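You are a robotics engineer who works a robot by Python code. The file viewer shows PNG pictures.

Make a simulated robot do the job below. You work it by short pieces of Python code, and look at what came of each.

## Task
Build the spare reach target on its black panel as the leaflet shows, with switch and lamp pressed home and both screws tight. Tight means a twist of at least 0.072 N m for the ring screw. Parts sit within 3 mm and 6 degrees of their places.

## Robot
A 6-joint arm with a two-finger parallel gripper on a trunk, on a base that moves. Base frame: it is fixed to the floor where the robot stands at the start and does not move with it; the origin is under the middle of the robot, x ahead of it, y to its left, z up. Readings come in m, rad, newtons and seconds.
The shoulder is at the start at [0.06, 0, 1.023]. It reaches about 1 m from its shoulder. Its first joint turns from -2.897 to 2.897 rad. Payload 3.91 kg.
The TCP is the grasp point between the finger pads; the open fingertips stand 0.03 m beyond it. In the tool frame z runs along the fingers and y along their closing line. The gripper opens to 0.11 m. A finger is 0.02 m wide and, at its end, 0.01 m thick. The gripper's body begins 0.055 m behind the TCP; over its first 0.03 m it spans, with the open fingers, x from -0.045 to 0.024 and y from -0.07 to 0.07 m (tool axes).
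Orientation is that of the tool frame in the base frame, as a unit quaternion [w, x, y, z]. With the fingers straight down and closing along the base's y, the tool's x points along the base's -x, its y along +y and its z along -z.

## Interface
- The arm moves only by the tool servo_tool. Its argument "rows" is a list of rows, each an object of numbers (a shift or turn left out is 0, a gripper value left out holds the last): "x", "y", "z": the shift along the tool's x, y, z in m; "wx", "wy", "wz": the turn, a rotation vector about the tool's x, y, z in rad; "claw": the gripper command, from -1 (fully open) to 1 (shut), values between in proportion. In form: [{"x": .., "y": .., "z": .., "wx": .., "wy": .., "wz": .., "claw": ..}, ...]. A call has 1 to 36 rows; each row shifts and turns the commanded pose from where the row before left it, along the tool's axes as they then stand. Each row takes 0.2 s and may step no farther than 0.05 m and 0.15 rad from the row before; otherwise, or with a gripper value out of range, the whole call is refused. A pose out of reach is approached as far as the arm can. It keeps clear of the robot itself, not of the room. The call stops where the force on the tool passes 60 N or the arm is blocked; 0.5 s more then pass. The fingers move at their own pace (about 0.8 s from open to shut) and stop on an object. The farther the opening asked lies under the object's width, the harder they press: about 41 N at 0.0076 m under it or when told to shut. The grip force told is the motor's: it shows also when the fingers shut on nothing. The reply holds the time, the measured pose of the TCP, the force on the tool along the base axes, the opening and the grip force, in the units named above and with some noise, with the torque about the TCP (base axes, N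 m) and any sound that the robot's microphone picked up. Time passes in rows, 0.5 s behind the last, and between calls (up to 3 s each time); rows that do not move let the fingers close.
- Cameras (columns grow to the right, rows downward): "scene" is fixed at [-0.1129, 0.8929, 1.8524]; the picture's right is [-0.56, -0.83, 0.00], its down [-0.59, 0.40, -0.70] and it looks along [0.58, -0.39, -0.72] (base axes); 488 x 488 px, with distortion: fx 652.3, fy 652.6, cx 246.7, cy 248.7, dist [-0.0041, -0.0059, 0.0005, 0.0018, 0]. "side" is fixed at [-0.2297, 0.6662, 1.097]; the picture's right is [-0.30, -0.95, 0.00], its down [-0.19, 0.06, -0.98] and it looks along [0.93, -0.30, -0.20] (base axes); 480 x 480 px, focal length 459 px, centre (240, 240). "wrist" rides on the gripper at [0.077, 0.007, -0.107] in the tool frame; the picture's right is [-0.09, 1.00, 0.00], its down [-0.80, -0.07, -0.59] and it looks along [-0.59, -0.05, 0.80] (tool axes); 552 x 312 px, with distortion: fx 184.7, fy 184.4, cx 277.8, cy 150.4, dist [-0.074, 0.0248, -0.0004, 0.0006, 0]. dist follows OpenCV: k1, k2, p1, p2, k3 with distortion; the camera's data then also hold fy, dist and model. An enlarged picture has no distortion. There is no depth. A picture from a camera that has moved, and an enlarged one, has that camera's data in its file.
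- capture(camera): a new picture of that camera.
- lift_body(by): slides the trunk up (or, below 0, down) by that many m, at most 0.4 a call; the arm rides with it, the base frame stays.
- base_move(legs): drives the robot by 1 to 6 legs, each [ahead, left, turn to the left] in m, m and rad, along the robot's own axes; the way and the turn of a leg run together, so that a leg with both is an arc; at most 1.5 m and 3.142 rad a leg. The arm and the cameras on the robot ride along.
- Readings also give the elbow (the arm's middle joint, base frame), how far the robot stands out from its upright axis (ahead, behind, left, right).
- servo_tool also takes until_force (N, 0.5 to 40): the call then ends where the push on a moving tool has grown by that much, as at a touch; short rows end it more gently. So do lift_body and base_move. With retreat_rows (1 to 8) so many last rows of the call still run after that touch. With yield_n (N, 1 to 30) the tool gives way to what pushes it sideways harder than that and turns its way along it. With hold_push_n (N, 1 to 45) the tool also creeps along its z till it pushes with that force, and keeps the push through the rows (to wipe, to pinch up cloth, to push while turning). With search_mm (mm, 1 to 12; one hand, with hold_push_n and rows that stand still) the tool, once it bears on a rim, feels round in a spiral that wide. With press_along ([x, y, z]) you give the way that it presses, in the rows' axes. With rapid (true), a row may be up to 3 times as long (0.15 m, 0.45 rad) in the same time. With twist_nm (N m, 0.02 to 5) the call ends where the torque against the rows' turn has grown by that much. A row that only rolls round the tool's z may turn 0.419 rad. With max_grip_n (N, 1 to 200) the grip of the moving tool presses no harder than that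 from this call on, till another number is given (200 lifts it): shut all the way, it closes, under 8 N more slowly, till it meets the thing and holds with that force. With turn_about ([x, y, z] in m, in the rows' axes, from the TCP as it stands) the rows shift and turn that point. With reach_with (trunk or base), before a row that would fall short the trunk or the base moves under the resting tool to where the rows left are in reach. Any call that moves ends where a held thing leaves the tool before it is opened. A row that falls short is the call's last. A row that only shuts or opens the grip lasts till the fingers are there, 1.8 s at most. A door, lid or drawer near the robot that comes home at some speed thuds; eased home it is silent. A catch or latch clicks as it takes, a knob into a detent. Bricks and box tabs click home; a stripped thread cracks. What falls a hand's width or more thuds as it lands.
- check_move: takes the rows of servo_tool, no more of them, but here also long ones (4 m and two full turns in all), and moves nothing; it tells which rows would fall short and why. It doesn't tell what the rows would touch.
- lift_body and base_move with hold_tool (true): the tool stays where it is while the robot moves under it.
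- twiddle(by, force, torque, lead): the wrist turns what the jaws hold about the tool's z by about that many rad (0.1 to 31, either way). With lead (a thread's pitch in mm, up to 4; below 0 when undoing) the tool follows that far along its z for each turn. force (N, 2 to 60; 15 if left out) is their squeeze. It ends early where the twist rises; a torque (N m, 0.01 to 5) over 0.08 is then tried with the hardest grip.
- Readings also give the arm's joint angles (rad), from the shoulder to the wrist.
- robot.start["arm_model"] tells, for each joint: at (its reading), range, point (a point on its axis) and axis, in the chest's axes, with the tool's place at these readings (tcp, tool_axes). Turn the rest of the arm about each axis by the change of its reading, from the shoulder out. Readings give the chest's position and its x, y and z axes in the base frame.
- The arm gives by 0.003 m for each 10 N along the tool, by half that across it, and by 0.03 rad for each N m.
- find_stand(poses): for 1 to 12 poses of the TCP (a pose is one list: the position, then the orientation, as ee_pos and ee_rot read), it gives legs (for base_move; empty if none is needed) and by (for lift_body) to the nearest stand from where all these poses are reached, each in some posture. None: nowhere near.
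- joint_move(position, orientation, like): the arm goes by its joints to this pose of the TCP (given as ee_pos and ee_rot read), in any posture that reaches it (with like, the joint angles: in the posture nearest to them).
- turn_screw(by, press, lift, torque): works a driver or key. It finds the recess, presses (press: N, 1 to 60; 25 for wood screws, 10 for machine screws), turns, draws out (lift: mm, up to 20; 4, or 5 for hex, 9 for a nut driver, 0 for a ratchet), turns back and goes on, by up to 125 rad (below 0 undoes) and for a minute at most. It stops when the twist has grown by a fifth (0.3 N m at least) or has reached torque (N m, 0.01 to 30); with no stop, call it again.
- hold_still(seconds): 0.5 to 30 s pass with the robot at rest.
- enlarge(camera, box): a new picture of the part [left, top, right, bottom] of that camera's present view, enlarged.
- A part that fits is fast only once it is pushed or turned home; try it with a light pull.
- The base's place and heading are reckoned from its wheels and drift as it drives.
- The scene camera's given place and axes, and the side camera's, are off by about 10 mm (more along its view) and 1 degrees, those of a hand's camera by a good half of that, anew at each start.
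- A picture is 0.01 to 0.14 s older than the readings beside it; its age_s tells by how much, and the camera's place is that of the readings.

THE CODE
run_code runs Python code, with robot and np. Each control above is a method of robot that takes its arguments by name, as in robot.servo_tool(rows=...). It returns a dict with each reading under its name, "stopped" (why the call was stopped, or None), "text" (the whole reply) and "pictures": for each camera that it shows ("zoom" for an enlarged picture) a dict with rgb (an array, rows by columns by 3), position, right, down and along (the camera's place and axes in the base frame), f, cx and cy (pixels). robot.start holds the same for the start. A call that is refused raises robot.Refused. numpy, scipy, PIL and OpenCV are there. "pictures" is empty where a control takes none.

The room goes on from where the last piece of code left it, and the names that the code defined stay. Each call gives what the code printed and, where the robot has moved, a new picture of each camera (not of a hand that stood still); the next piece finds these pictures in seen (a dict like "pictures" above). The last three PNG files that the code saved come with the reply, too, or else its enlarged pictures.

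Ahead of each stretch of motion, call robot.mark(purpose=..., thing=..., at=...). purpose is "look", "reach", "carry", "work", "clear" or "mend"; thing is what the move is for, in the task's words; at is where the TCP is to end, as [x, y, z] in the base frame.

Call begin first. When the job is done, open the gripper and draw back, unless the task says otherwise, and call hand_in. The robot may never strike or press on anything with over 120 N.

Request:
begin()

```text
The code runs in /workdir/runs/start0.
t: 0.0
ee_pos: [0.5077, 0.0393, 1.0627]
ee_rot: [0.0, -0.001, 1.0, 0.0]
ft_force: [0.2, 0.6, 0.1]
ft_torque: [0.0, 0.03, 0.0]
opening: 0.1098
grasp_force: 0.1
joint angles: [-0.234, 0.403, 0.0, 1.52, 0.0, 1.22, 0.234]
elbow: [0.1766, 0.0317, 1.438]
trunk travel left (down, up): [-0.438, 0.102]
robot x, y, heading: [-0.0001, 0.0041, -0.003]
stands out: [0.552, 0.28, 0.28, 0.28]
chest position: [0.0014, 0.0007, 1.022]
chest axes: [[1.0, 0.0, -0.0008], [0.0, 1.0, -0.0002], [0.0008, 0.0002, 1.0]]
at 0 s; pictures: scene, wrist, side
```

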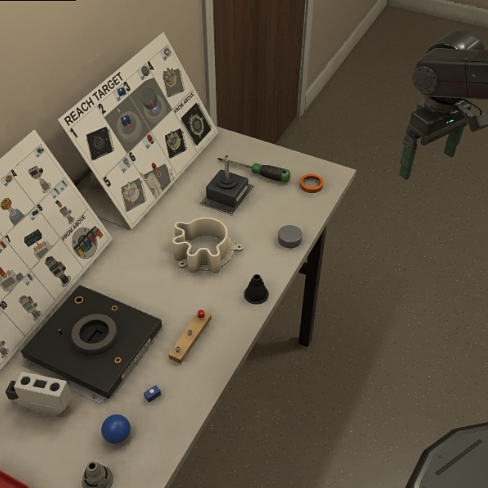

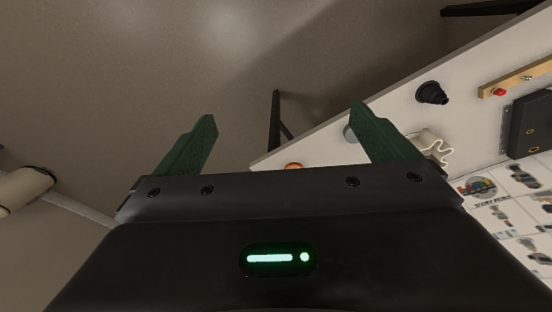

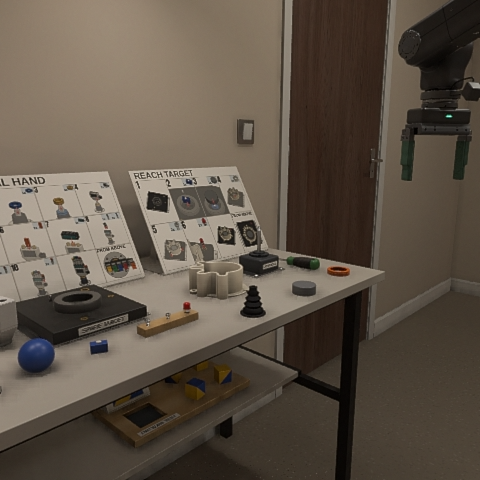

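```python
from PIL import Image
import cv2, json
print({k:v for k,v in robot.start.items() if k not in('pictures','text')})
for k,p in robot.start['pictures'].items():
    print(k,{a:b for a,b in p.items() if a!='rgb'})
def zoom(cam,box,name=None):
    r=robot.enlarge(camera=cam,box=box)
    p=r['pictures']['zoom']
    if name: Image.fromarray(p['rgb']).save(name)
    return p
z1=zoom('scene',[55,25,225,235],'a.png')
z2=zoom('side',[120,155,280,285],'b.png')
print(z1['rgb'].shape,{a:b for a,b in z1.items() if a!='rgb'})
```

```text
{'stopped': None, 't': 0.0, 'ee_pos': [0.5077, 0.0393, 1.0627], 'ee_rot': [0.0, -0.001, 1.0, 0.0], 'ft_force': [0.2, 0.6, 0.1], 'ft_torque': [0.0, 0.03, 0.0], 'opening': 0.1098, 'grasp_force': 0.1, 'joint angles': [-0.234, 0.403, 0.0, 1.52, 0.0, 1.22, 0.234], 'elbow': [0.1766, 0.0317, 1.438], 'trunk travel left (down, up)': [-0.438, 0.102], 'robot x, y, heading': [-0.0001, 0.0041, -0.003], 'stands out': [0.552, 0.28, 0.28, 0.28], 'chest position': [0.0014, 0.0007, 1.022], 'chest axes': [[1.0, 0.0, -0.0008], [0.0, 1.0, -0.0002], [0.0008, 0.0002, 1.0]], 'arm_model': {'at': [-0.23422, 0.40247, 0.0, 1.51931, 0.0, 1.21964, 0.23405], 'range': [[-2.86234, 2.86234], [-1.46608, 2.05949], [0.0, 0.0], [0.03491, 2.6529], [-2.86234, 2.86234], [-2.00713, 2.00713], [-3.00197, 3.00197]], 'point': [[0.0593, -0.0002, -0.1798], [0.0592, -0.0002, 0.0002], [0.1082, 0.0114, 0.1189], [0.1779, 0.0281, 0.4155], [0.2665, 0.0492, 0.329], [0.5052, 0.0393, 0.245], [0.5053, 0.0393, 0.175]], 'axis': [[0.0008, 0.0002, -1.0], [-0.2321, 0.9727, 0.0], [0.0, 0.0, 0.0], [-0.2321, 0.9727, 0.0], [0.9137, 0.218, -0.3431], [-0.2321, 0.9727, 0.0], [0.0009, 0.0002, -1.0]], 'slides': [False, False, False, False, False, False, False], 'tcp': [0.5054, 0.0393, 0.04], 'tool_axes': [[-1.0,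 -0.0002, -0.0009], [-0.0002, 1.0, 0.0002], [0.0009, 0.0002, -1.0]]}}
scene {'position': array([-0.1129,  0.8929,  1.8524]), 'right': array([-0.5615, -0.8275,  0.    ]), 'down': array([-0.5939,  0.4031, -0.6963]), 'along': array([ 0.5761, -0.391 , -0.7178]), 'f': 652.3, 'cx': 246.7, 'cy': 248.7, 'fy': 652.6, 'dist': array([-0.0041, -0.0059,  0.0005,  0.0018,  0.    ]), 'model': 'radial', 'age_s': 0.084}
wrist {'position': array([0.4296, 0.0456, 1.1688]), 'right': array([ 8.720e-02,  9.962e-01, -8.000e-04]), 'down': array([ 0.8014, -0.0697,  0.5941]), 'along': array([ 0.5918, -0.0525, -0.8043]), 'f': 184.7, 'cx': 277.8, 'cy': 150.4, 'fy': 184.4, 'dist': array([-0.074 ,  0.0248, -0.0004,  0.0006,  0.    ]), 'model': 'radial', 'age_s': 0.082}
side {'position': array([-0.2297,  0.6662,  1.097 ]), 'right': array([-0.3019, -0.9533,  0.    ]), 'down': array([-0.1899,  0.0602, -0.98  ]), 'along': array([ 0.9342, -0.2959, -0.1992]), 'f': 459.0, 'cx': 240.0, 'cy': 240.0, 'age_s': 0.086}
(488, 488, 3) {'position': array([-0.1129,  0.8929,  1.8524]), 'right': array([-0.5615, -0.8275,  0.    ]), 'down': array([-0.5939,  0.4031, -0.6963]), 'along': array([ 0.5761, -0.391 , -0.7178]), 'f': 1512.2, 'cx': 492.2, 'cy': 519.7, 'age_s': 0.084}
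at 0 s; pictures: a.png, b.png
```

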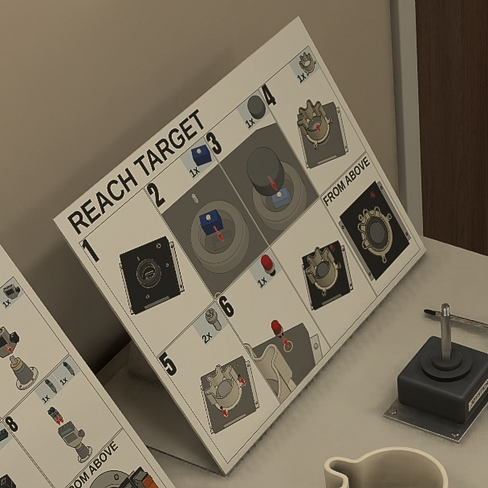

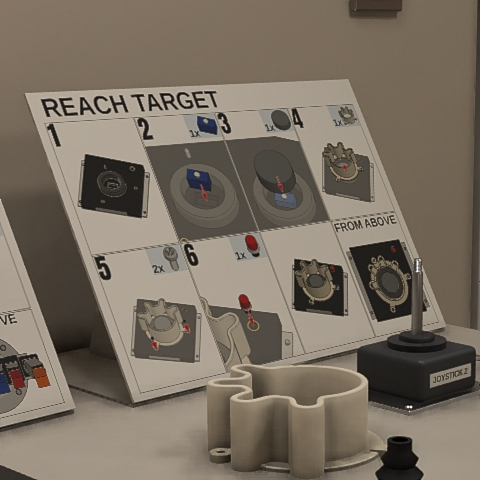

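```python
def multi(cam,boxes,name,cols=2):
    ims=[zoom(cam,b) for b in boxes]
    a=[i['rgb'] for i in ims]
    while len(a)%cols: a.append(np.zeros_like(a[0]))
    rows=[np.hstack(a[i:i+cols]) for i in range(0,len(a),cols)]
    Image.fromarray(np.vstack(rows)).save(name)
    return ims
multi('side',[[135,180,180,225],[165,178,210,223],[192,175,237,220],[212,172,257,217]],'a.png')
multi('side',[[150,222,195,267],[180,220,225,265],[205,215,250,260],[228,210,273,255]],'b.png')
multi('scene',[[78,120,122,164],[102,90,162,150],[155,55,200,100],[175,100,220,145]],'c.png')
```

```text
at 0 s; pictures: a.png, b.png, c.png
```

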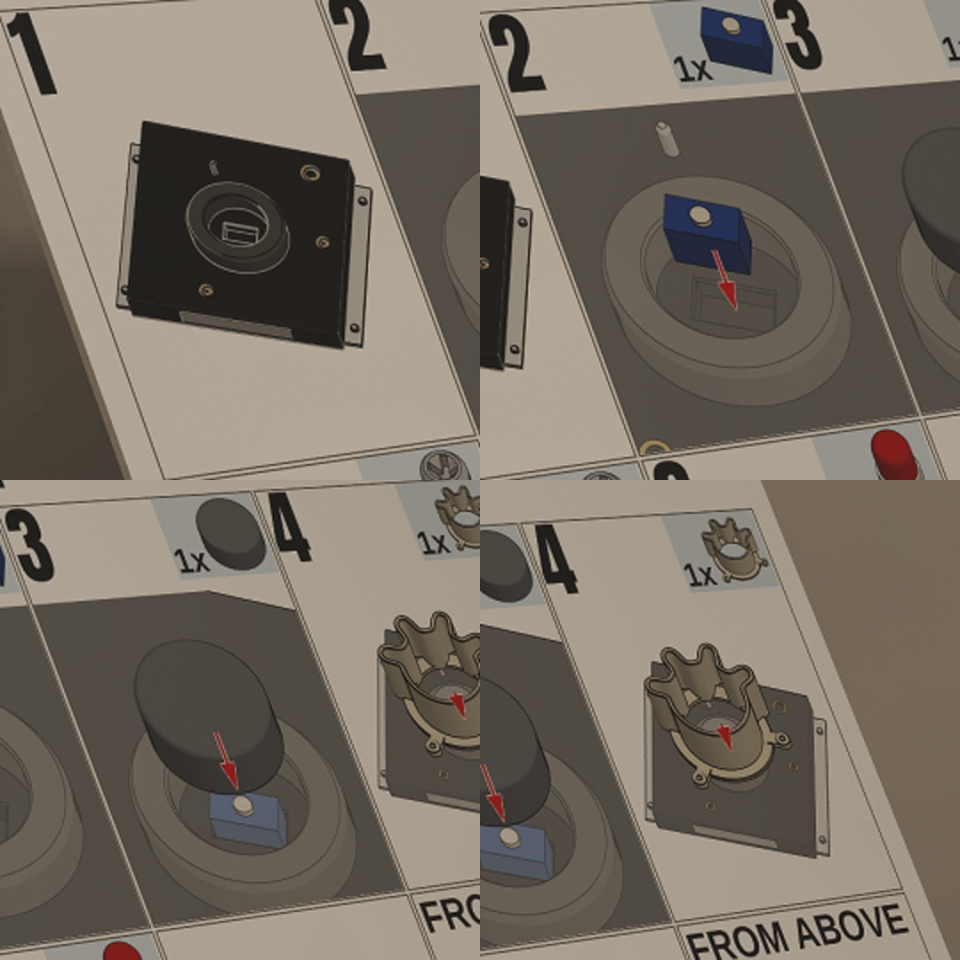

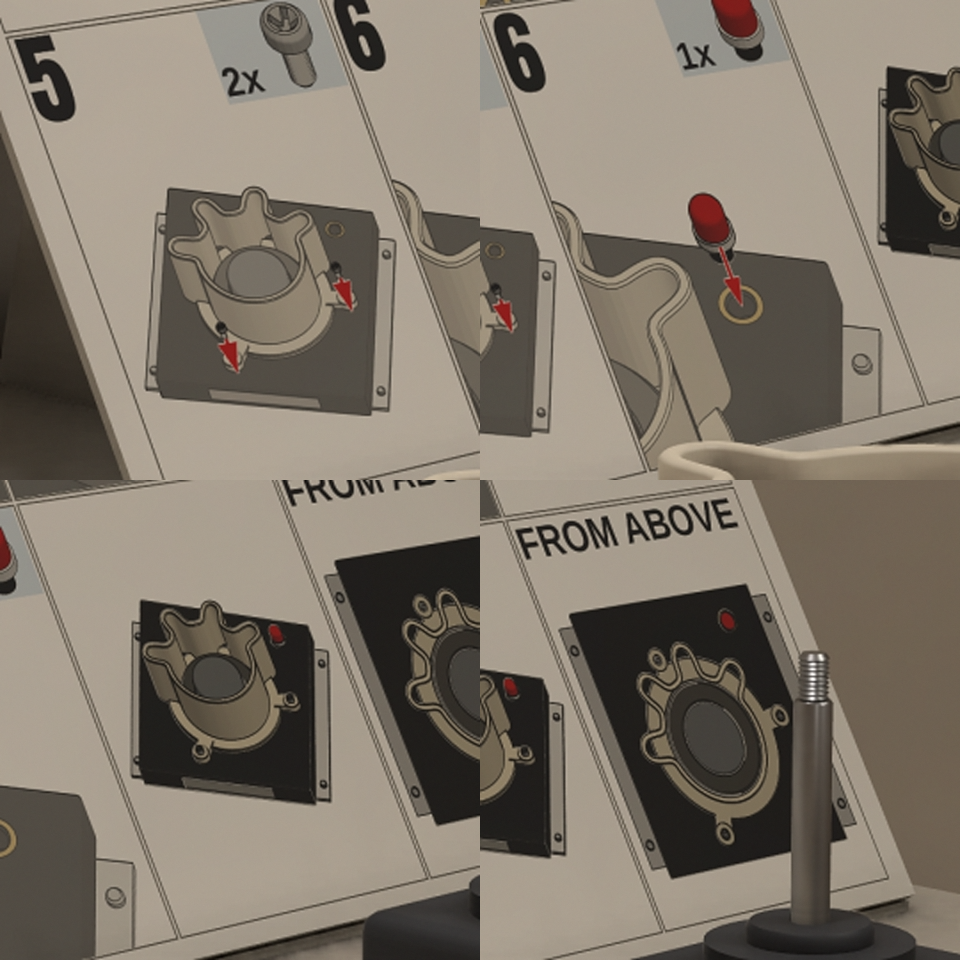

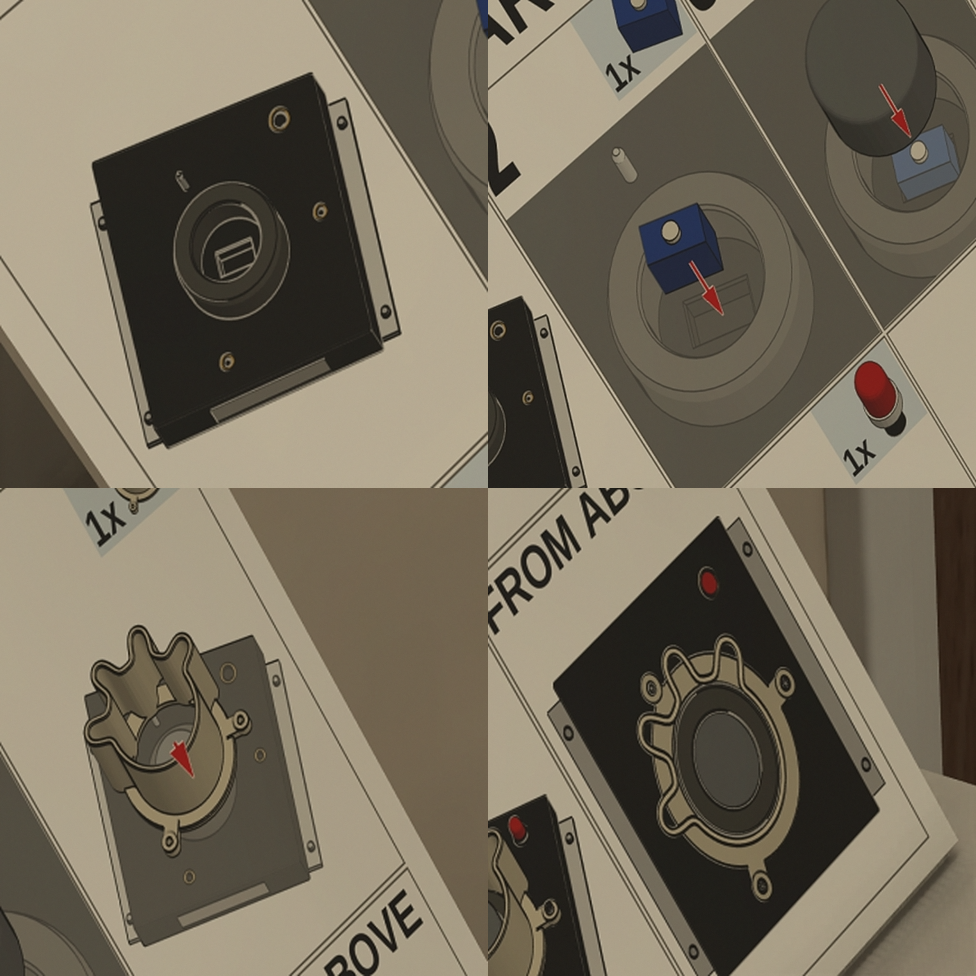

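```python
multi('scene',[[15,270,170,425],[160,200,250,290],[155,295,230,370],[210,130,330,250]],'a.png')
multi('side',[[10,240,160,390],[180,240,260,320],[130,280,210,360],[275,235,355,315]],'b.png')
multi('scene',[[55,295,135,375],[135,375,170,410],[270,218,310,258],[215,135,295,215]],'c.png')
```

```text
at 0 s; pictures: a.png, b.png, c.png
```

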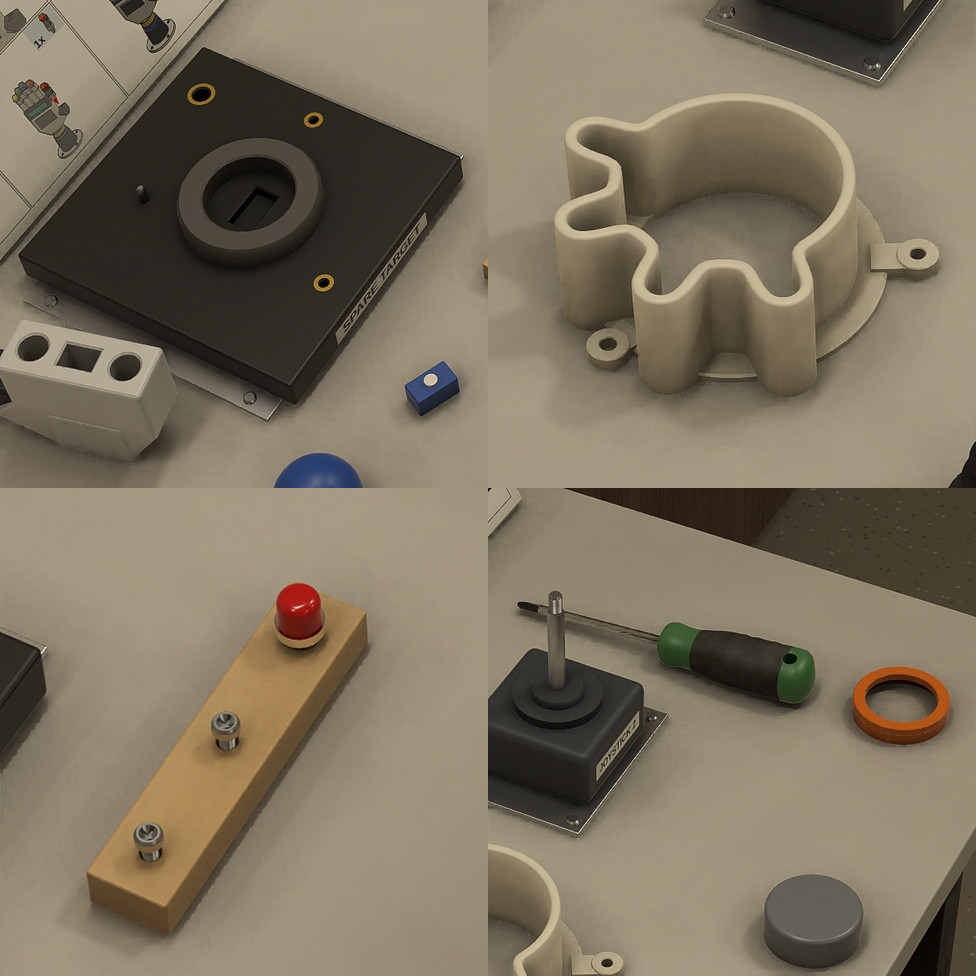

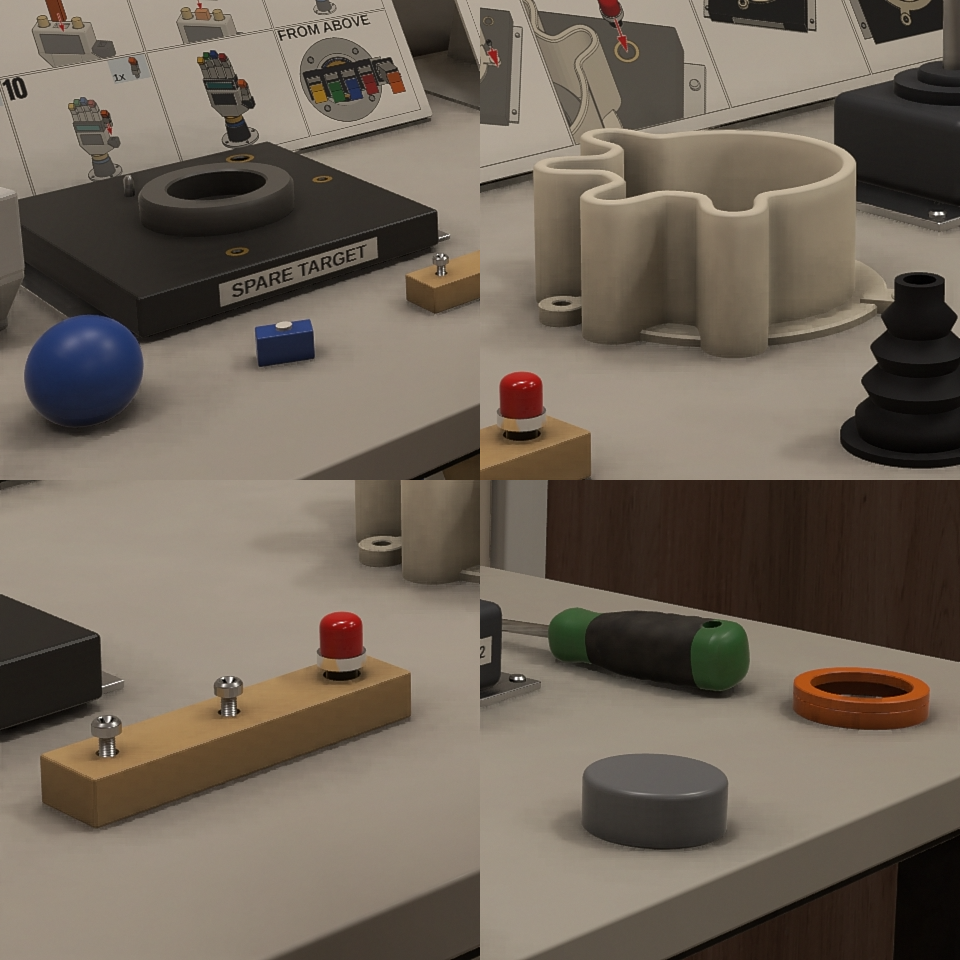

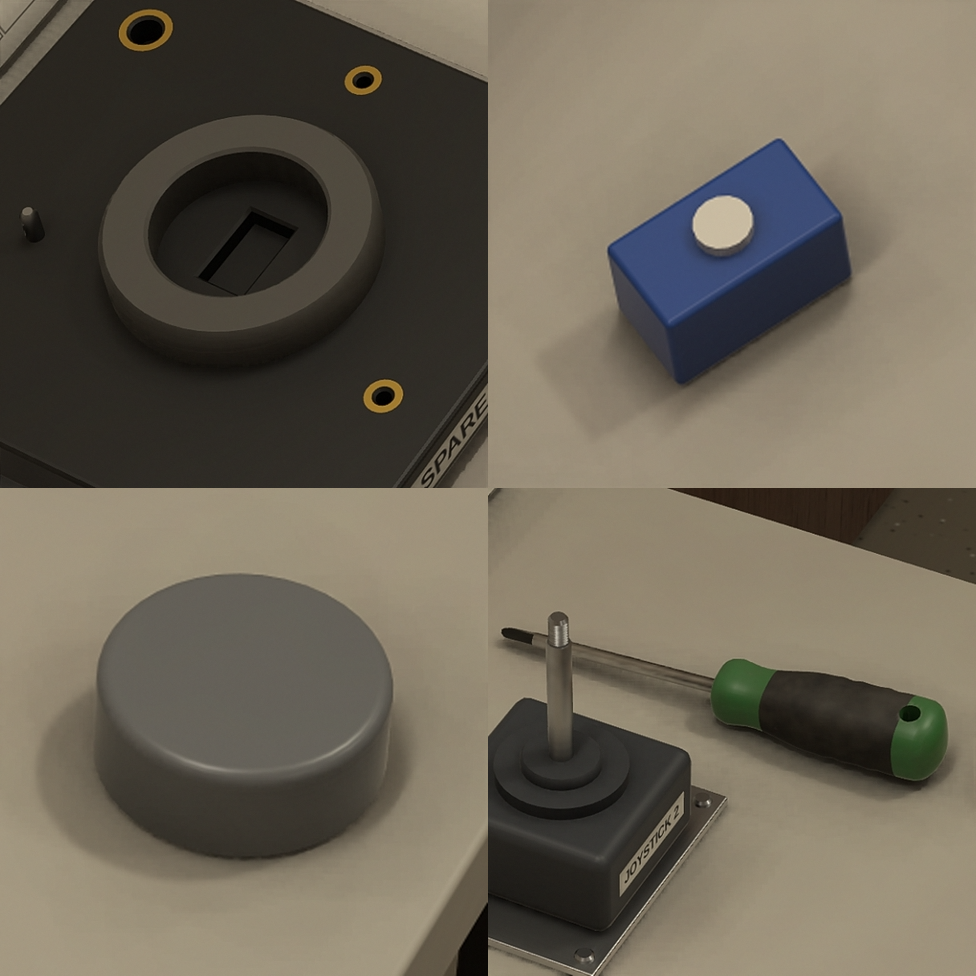

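```python
from scipy.spatial.transform import Rotation as Rot
from scipy.optimize import least_squares
np.set_printoptions(precision=4,suppress=True,linewidth=150)
def ray(p,u,v):
    f=p['f'];fy=p.get('fy',f)
    if 'dist' in p and p['dist'] is not None:
        K=np.array([[f,0,p['cx']],[0,fy,p['cy']],[0,0,1]])
        x,y=cv2.undistortPoints(np.array([[[u,v]]],float),K,np.array(p['dist'])).ravel()
    else: x,y=(u-p['cx'])/f,(v-p['cy'])/fy
    d=np.array(p['right'])*x+np.array(p['down'])*y+np.array(p['along'])
    return np.array(p['position'],float),d/np.linalg.norm(d)
def tri(*rs):
    A=np.zeros((3,3));b=np.zeros(3)
    for o,d in rs:
        M=np.eye(3)-np.outer(d,d);A+=M;b+=M@o
    X=np.linalg.solve(A,b)
    return X,[round(float(np.linalg.norm(np.cross(X-o,d))),4) for o,d in rs]
A=multi('scene',[[15,270,170,425],[160,200,250,290],[155,295,230,370],[210,130,330,250]],'/tmp/a.png')
B=multi('side',[[10,240,160,390],[180,240,260,320],[130,280,210,360],[275,235,355,315]],'/tmp/b.png')
pairs={'lamphole':(0,201,94,0,240,158),'h1':(0,313,120,0,322,179),'h2':(0,323,283,0,236,251),'pin':(0,141,188,0,128,175),
'switch':(0,431,380,0,284,324),'lamp':(2,299,595-488,2,342,616-480),'s1':(2,226,720-488,2,228,680-480),'s2':(2,148,832-488,2,106,719-480),
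'button':(3,814-488,906-488,3,655-480,773-480),'earpin':(1,609-488,345,1,561-480,302),'drvhole':(3,790-488,658-488,3,711-480,624-480),'orange':(3,901-488,696-488,3,861-480,684-480),
'pc1':(0,291,387,0,138,300),'pc2':(0,462,157,0,436,209),'pc3':(0,204,48,0,268,143)}
for k,(i,u,v,j,a,b) in pairs.items():
    print(k,*tri(ray(A[i],u,v),ray(B[j],a,b)))
print({a:b for a,b in A[0].items() if a!='rgb'},{a:b for a,b in B[0].items() if a!='rgb'})
zoom('scene',[385,85,485,185],'a.png');zoom('side',[380,90,480,190],'b.png')
Image.fromarray(robot.start['pictures']['wrist']['rgb']).resize((1104,624),Image.LANCZOS).save('c.png')
```

```text
lamphole [0.8182 0.6955 0.7841] [0.0044, 0.0044]
h1 [0.7566 0.6424 0.7829] [0.0043, 0.0043]
h2 [0.6346 0.6953 0.783 ] [0.0045, 0.0045]
pin [0.7547 0.7623 0.7984] [0.0046, 0.0046]
switch [0.5411 0.6706 0.7734] [0.0042, 0.0042]
lamp [0.6426 0.4985 0.79  ] [0.0036, 0.0036]
s1 [0.6192 0.5404 0.7807] [0.004, 0.004]
s2 [0.5954 0.5821 0.7811] [0.0039, 0.0039]
button [0.7393 0.1938 0.773 ] [0.0028, 0.0028]
earpin [0.8047 0.4513 0.7621] [0.0039, 0.0039]
drvhole [0.9187 0.0795 0.7841] [0.0031, 0.0031]
orange [0.869  0.0269 0.763 ] [0.0026, 0.0026]
pc1 [0.5785 0.7445 0.7817] [0.0048, 0.0048]
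pc2 [0.6736 0.5754 0.7827] [0.0046, 0.0046]
pc3 [0.8571 0.6765 0.782 ] [0.0046, 0.0046]
{'position': array([-0.1129,  0.8929,  1.8524]), 'right': array([-0.5615, -0.8275,  0.    ]), 'down': array([-0.5939,  0.4031, -0.6963]), 'along': array([ 0.5761, -0.391 , -0.7178]), 'f': 2045.3, 'cx': 728.5, 'cy': -66.3, 'age_s': 0.084} {'position': array([-0.2297,  0.6662,  1.097 ]), 'right': array([-0.3019, -0.9533,  0.    ]), 'down': array([-0.1899,  0.0602, -0.98  ]), 'along': array([ 0.9342, -0.2959, -0.1992]), 'f': 1468.9, 'cx': 736.0, 'cy': 0.0, 'age_s': 0.086}
at 0 s; pictures: a.png, b.png, c.png
```

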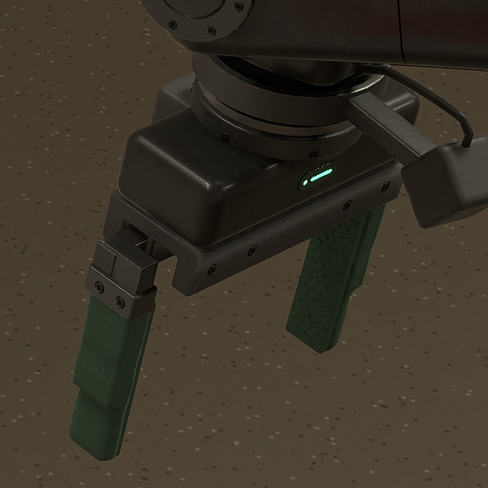

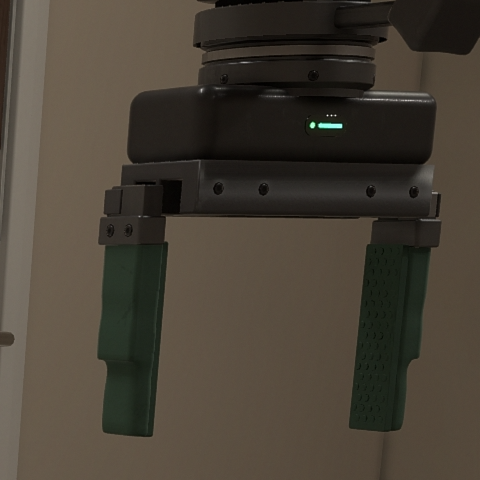

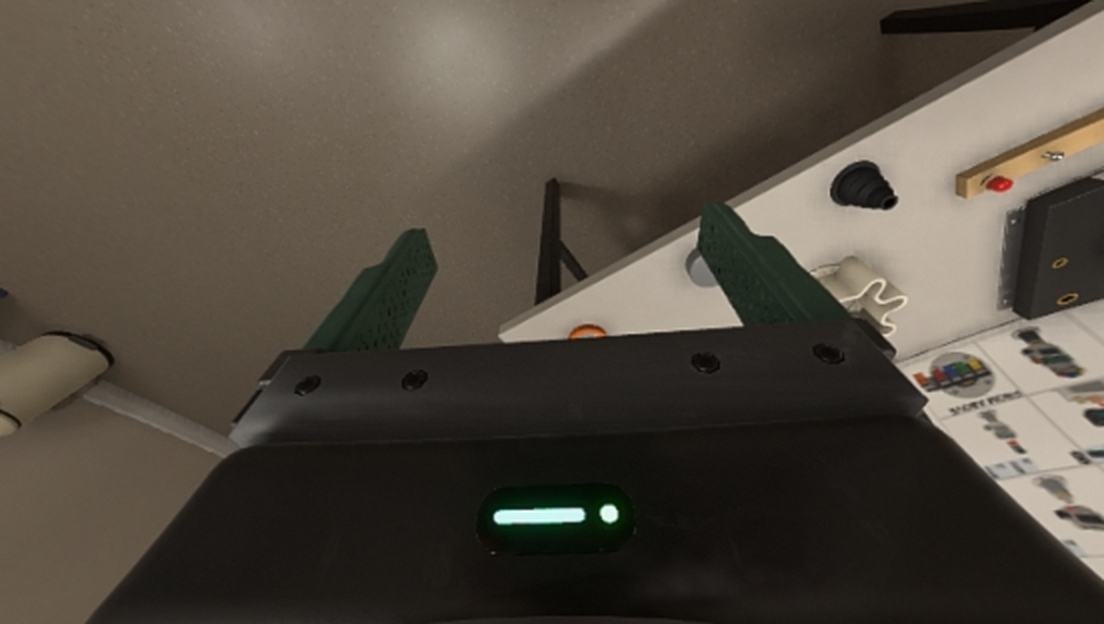

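```python
from PIL import ImageDraw
def camR(p): 
    M=np.array([p['right'],p['down'],p['along']],float).T
    U,_,Vt=np.linalg.svd(M);return U@Vt
S0=robot.start['pictures']
CAM={k:(np.array(S0[k]['position'],float),camR(S0[k])) for k in('scene','side')}
CAM0={k:(v[0].copy(),v[1].copy()) for k,v in CAM.items()}
def q2R(q): return Rot.from_quat([q[1],q[2],q[3],q[0]]).as_matrix()
def R2q(R):
    q=Rot.from_matrix(R).as_quat();return [float(q[3]),float(q[0]),float(q[1]),float(q[2])]
R0=q2R(robot.start['ee_rot']);P0=np.array(robot.start['ee_pos'])
HE=(R0.T@(S0['wrist']['position']-P0),R0.T@camR(S0['wrist']));HE0=(HE[0].copy(),HE[1].copy())
print(HE)
def fullpx(cam,xn):
    p=S0[cam];x,y=xn
    if 'dist' in p:
        k1,k2,p1,p2,k3=p['dist'];r2=x*x+y*y;s=1+k1*r2+k2*r2*r2
        x,y=x*s+2*p1*x*y+p2*(r2+2*x*x),y*s+p1*(r2+2*y*y)+2*p2*x*y
    return np.array([p['cx']+p['f']*x,p['cy']+p.get('fy',p['f'])*y])
def zat(cam,u,v,w):
    H,W=S0[cam]['rgb'].shape[:2]
    h=w*H/W
    l=min(max(u-w/2,0),W-w);t=min(max(v-h/2,0),H-h)
    r=robot.enlarge(camera=cam,box=[float(l),float(t),float(l+w),float(t+h)])
    p=r['pictures']['zoom'];p['cam']=cam;p['reply']={k:v for k,v in r.items() if k!='pictures'}
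    return p
def tile(ims,name,cols=2):
    a=[i['rgb'] if isinstance(i,dict) else i for i in ims]
    H=max(x.shape[0] for x in a);W=max(x.shape[1] for x in a)
    a=[np.pad(x,((0,H-x.shape[0]),(0,W-x.shape[1]),(0,0))) for x in a]
    while len(a)%cols: a.append(np.zeros_like(a[0]))
    Image.fromarray(np.vstack([np.hstack(a[i:i+cols]) for i in range(0,len(a),cols)])).save(name)
z=zat('wrist',500,110,92);print(z['reply'],z['rgb'].shape,{a:b for a,b in z.items() if a not in('rgb','reply')})
z2=zat('scene',95,333,80);z3=zat('scene',95,333,40)
print(z2['f'],z3['f'])
tile([z,z2,z3],'a.png')
print(robot.capture(camera='wrist')['text'])
```

```text
(array([ 0.0781,  0.0065, -0.1061]), array([[-0.0892, -0.8012, -0.5917],
       [ 0.996 , -0.0713, -0.0537],
       [ 0.0008, -0.5941,  0.8044]]))
{'stopped': None, 'text': '5.70 times; it has an f, cx and cy of its own', '5.70 times; it has an f, cx and cy of its own': ''} (315, 552, 3) {'position': array([0.4296, 0.0456, 1.1688]), 'right': array([ 0.0872,  0.9962, -0.0008]), 'down': array([ 0.8014, -0.0697,  0.5941]), 'along': array([ 0.5918, -0.0525, -0.8043]), 'f': 1052.7, 'cx': -1045.0, 'cy': 399.1, 'age_s': 0.082, 'cam': 'wrist'}
3965.1 7922.1
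taken
at 0 s; pictures: a.png
```

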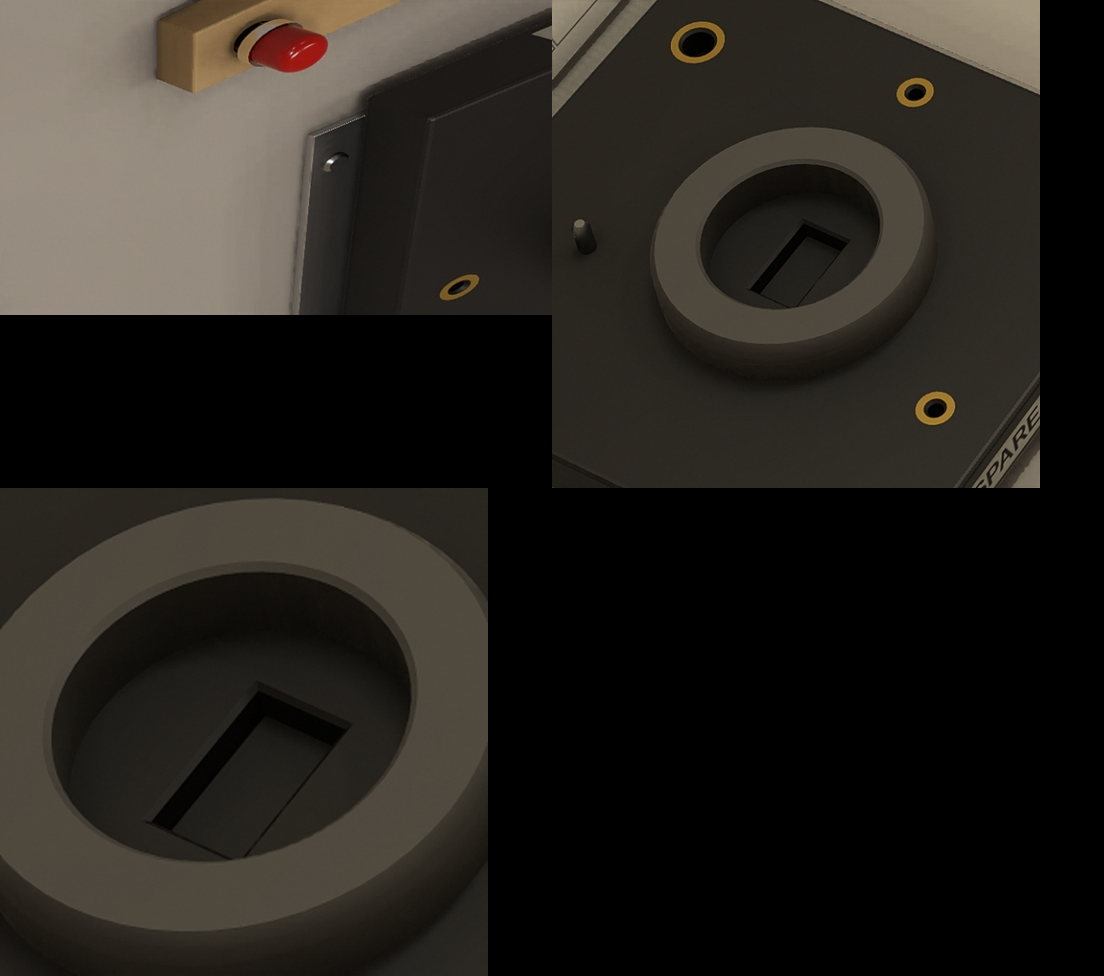

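```python
import time
def unpx(cam,u,v):
    p=S0[cam]
    if 'dist' in p:
        K=np.array([[p['f'],0,p['cx']],[0,p['fy'],p['cy']],[0,0,1]])
        return cv2.undistortPoints(np.array([[[u,v]]],float),K,np.array(p['dist'])).ravel()
    return np.array([(u-p['cx'])/p['f'],(v-p['cy'])/p['f']])
def mosaic(cam,box=None,s=6):
    H,W=S0[cam]['rgb'].shape[:2]
    if box is None: box=[0,0,W,H]
    l,t,r,b=max(box[0],0),max(box[1],0),min(box[2],W),min(box[3],H)
    f=S0[cam]['f']*s
    c=np.array([unpx(cam,*q) for q in[(l,t),(r,t),(l,b),(r,b)]]);x0,y0=c.min(0);x1,y1=c.max(0)
    w,h=int((x1-x0)*f),int((y1-y0)*f);cx,cy=-x0*f,-y0*f
    acc=np.zeros((h,w,3),np.float32);wt=np.zeros((h,w),np.float32)
    tw,th=W/s,H/s
    nx=max(1,int(np.ceil((r-l-tw)/(tw*.9)))+1);ny=max(1,int(np.ceil((b-t-th)/(th*.9)))+1)
    for v in (np.linspace(t+th/2,b-th/2,ny) if ny>1 else [(t+b)/2]):
        for u in (np.linspace(l+tw/2,r-tw/2,nx) if nx>1 else [(l+r)/2]):
            p=zat(cam,u,v,tw);k=f/p['f']
            M=np.array([[k,0,cx-k*p['cx']],[0,k,cy-k*p['cy']]])
            m=np.zeros(p['rgb'].shape[:2],np.float32);m[3:-3,3:-3]=1
            m=cv2.warpAffine(m,M,(w,h),flags=cv2.INTER_NEAREST)
            acc+=cv2.warpAffine(p['rgb'],M,(w,h),flags=cv2.INTER_CUBIC)*m[...,None];wt+=m
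    rgb=(acc/np.maximum(wt,1e-6)[...,None]).clip(0,255).astype(np.uint8)
    return dict(rgb=rgb,f=f,cx=cx,cy=cy,cam=cam,position=p['position'],right=p['right'],down=p['down'],along=p['along'])
t0=time.time()
M={}
for c in('scene','side'): M[c+'0']=mosaic(c);print(c,M[c+'0']['rgb'].shape,time.time()-t0)
M['wrist0']=mosaic('wrist',[100,0,552,290]);print(M['wrist0']['rgb'].shape,time.time()-t0)
for n,k in zip('abc',M): 
    im=Image.fromarray(M[k]['rgb']);im.resize((im.width//3,im.height//3),Image.LANCZOS).save(n+'.png')
```

```text
scene (2935, 2934, 3) 22.75929594039917
side (2880, 2880, 3) 41.35459113121033
(1843, 2790, 3) 55.60634398460388
at 0 s; pictures: a.png, b.png, c.png
```

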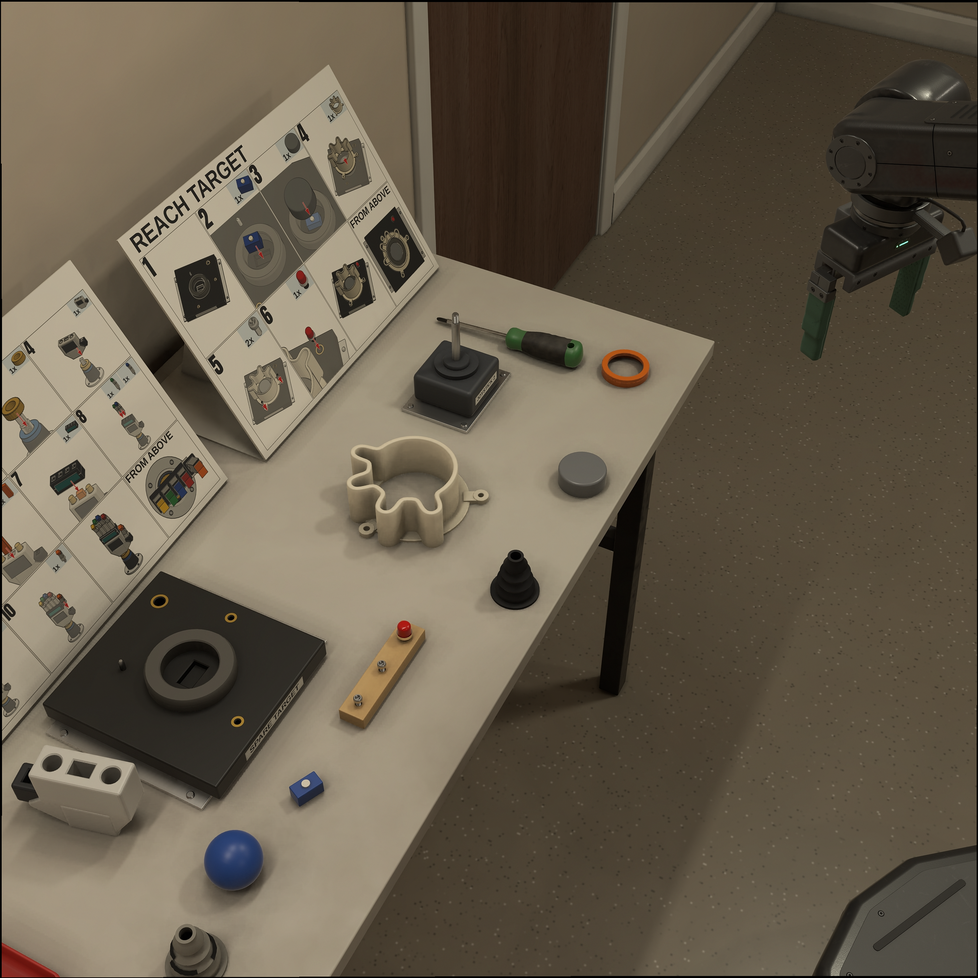

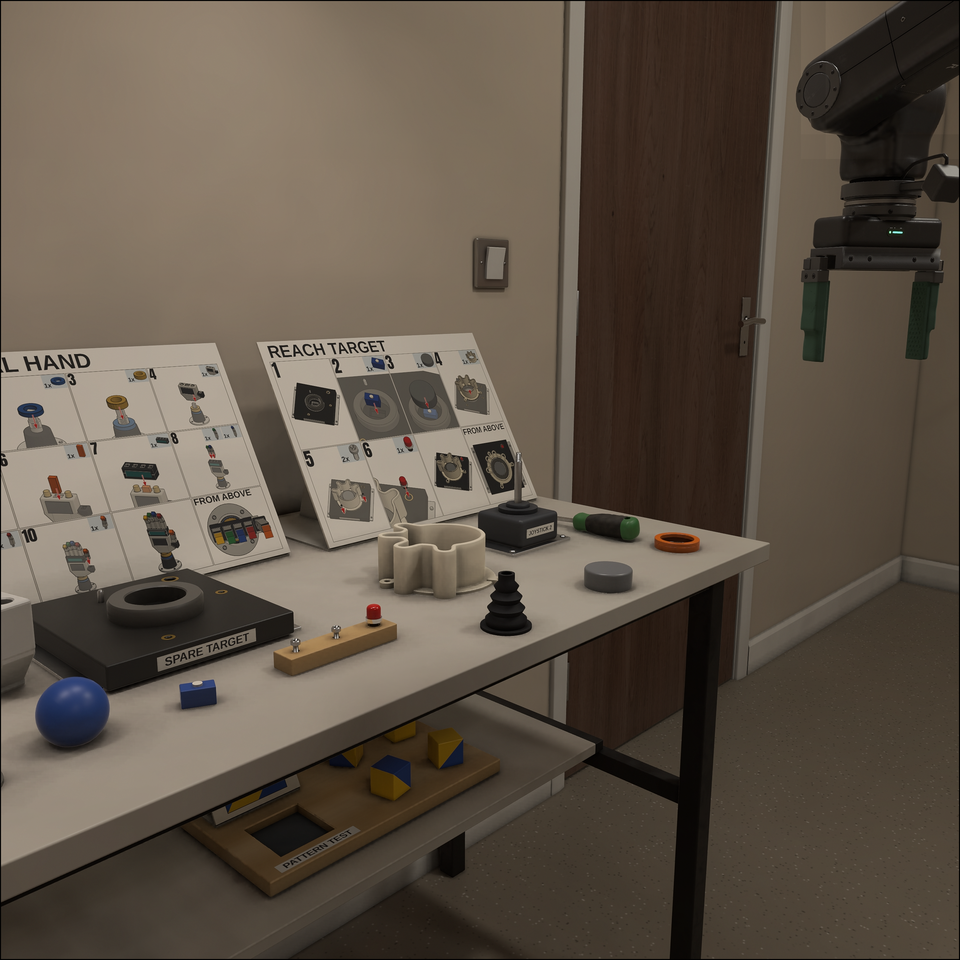

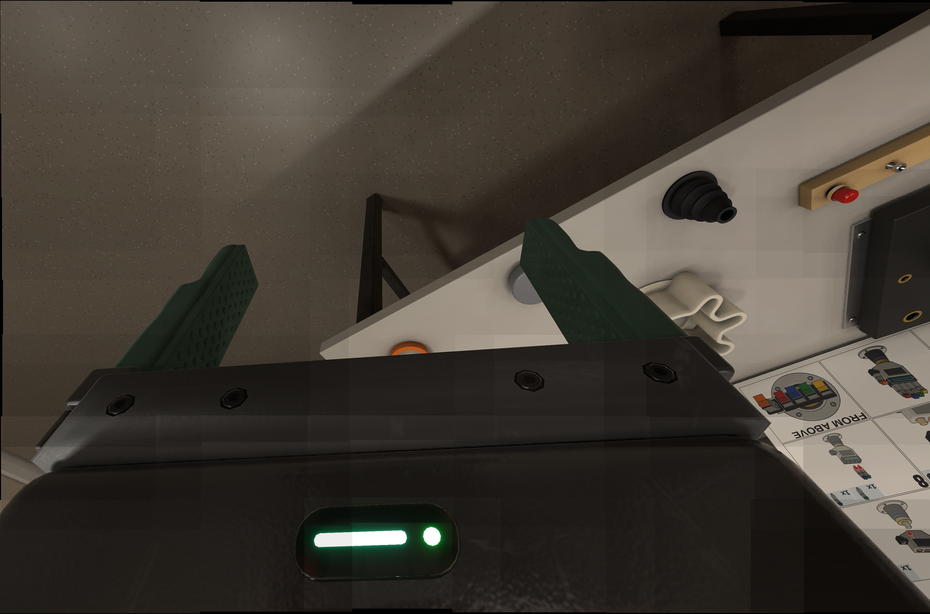

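```python
def crop(m,u,v,r=30,k=4,gamma=0.7):
    A_=np.array([[k,0,r*k-k*u],[0,k,r*k-k*v]],float)
    a=cv2.warpAffine(m['rgb'],A_,(int(2*r*k),int(2*r*k)),flags=cv2.INTER_CUBIC)
    return (255*(a/255.)**gamma).astype(np.uint8)
OBS={}
def sheet(keys,name,cols=5,r=25,k=4):
    out=[]
    for mk,n in keys:
        u,v=OBS[mk][n];im=Image.fromarray(crop(M[mk],u,v,r,k));d=ImageDraw.Draw(im);c=r*k
        for a,b in((-14,-4),(4,14)):
            d.line([c+a,c,c+b,c],fill=(255,0,255));d.line([c,c+a,c,c+b],fill=(255,0,255))
        d.text((2,2),mk+' '+n,fill=(255,255,0));d.rectangle([0,0,2*c-1,2*c-1],outline=(0,0,0));out.append(np.array(im))
    tile(out,name,cols)
def setobs(mk,d,s=1):
    OBS.setdefault(mk,{})
    for n,(u,v) in d.items(): OBS[mk][n]=np.array([u*s+(s-1)/2,v*s+(s-1)/2],float)
setobs('scene0',dict(lamphole=(159.5,601),h1=(231,617.5),h2=(237.5,721.5),sw=(305.5,783),earpin=(367,528),ear2=(481,495),boot=(516,555),tcorner=(714,342),
 lf1=(118,240),lf2=(329,65),lf3=(266,458),lf4=(71,260),lf5=(227,480),drv=(571,343),jscrew=(465,426),led=(898,246),g1=(857,284),g2=(874,276),g3=(913,257),g4=(928,250),ball=(234,860),s1=(381.5,663.5)),3)
setobs('side0',dict(lamphole=(170,578.5),h1=(221,591.5),h2=(168,637),sw=(197.5,682),earpin=(387,580.5),boot=(506,573),tcorner=(769,543),
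 lf1=(258,342),lf2=(471,333),lf3=(331,546),lf4=(215,343),lf5=(290,552),drv=(627,518),jscrew=(512.5,551),led=(890,232),g1=(851,258),g2=(870,258.5),g3=(914.5,259),g4=(932,259.5),ball=(73,712),s1=(336,626.5)),3)
setobs('wrist0',dict(lamphole=(912.5,316.5),h1=(905,278.5),boot=(728,214),tcorner=(320,353),led=(432,536),g1=(660,372),g2=(529,381),g3=(233,398),g4=(120,405)),3)
for n,k in zip('abc',M): sheet([(k,x) for x in OBS[k]],n+'.png',r=25 if k!='wrist0' else 50,k=4 if k!='wrist0' else 2)
```

```text
at 0 s; pictures: a.png, b.png, c.png
```

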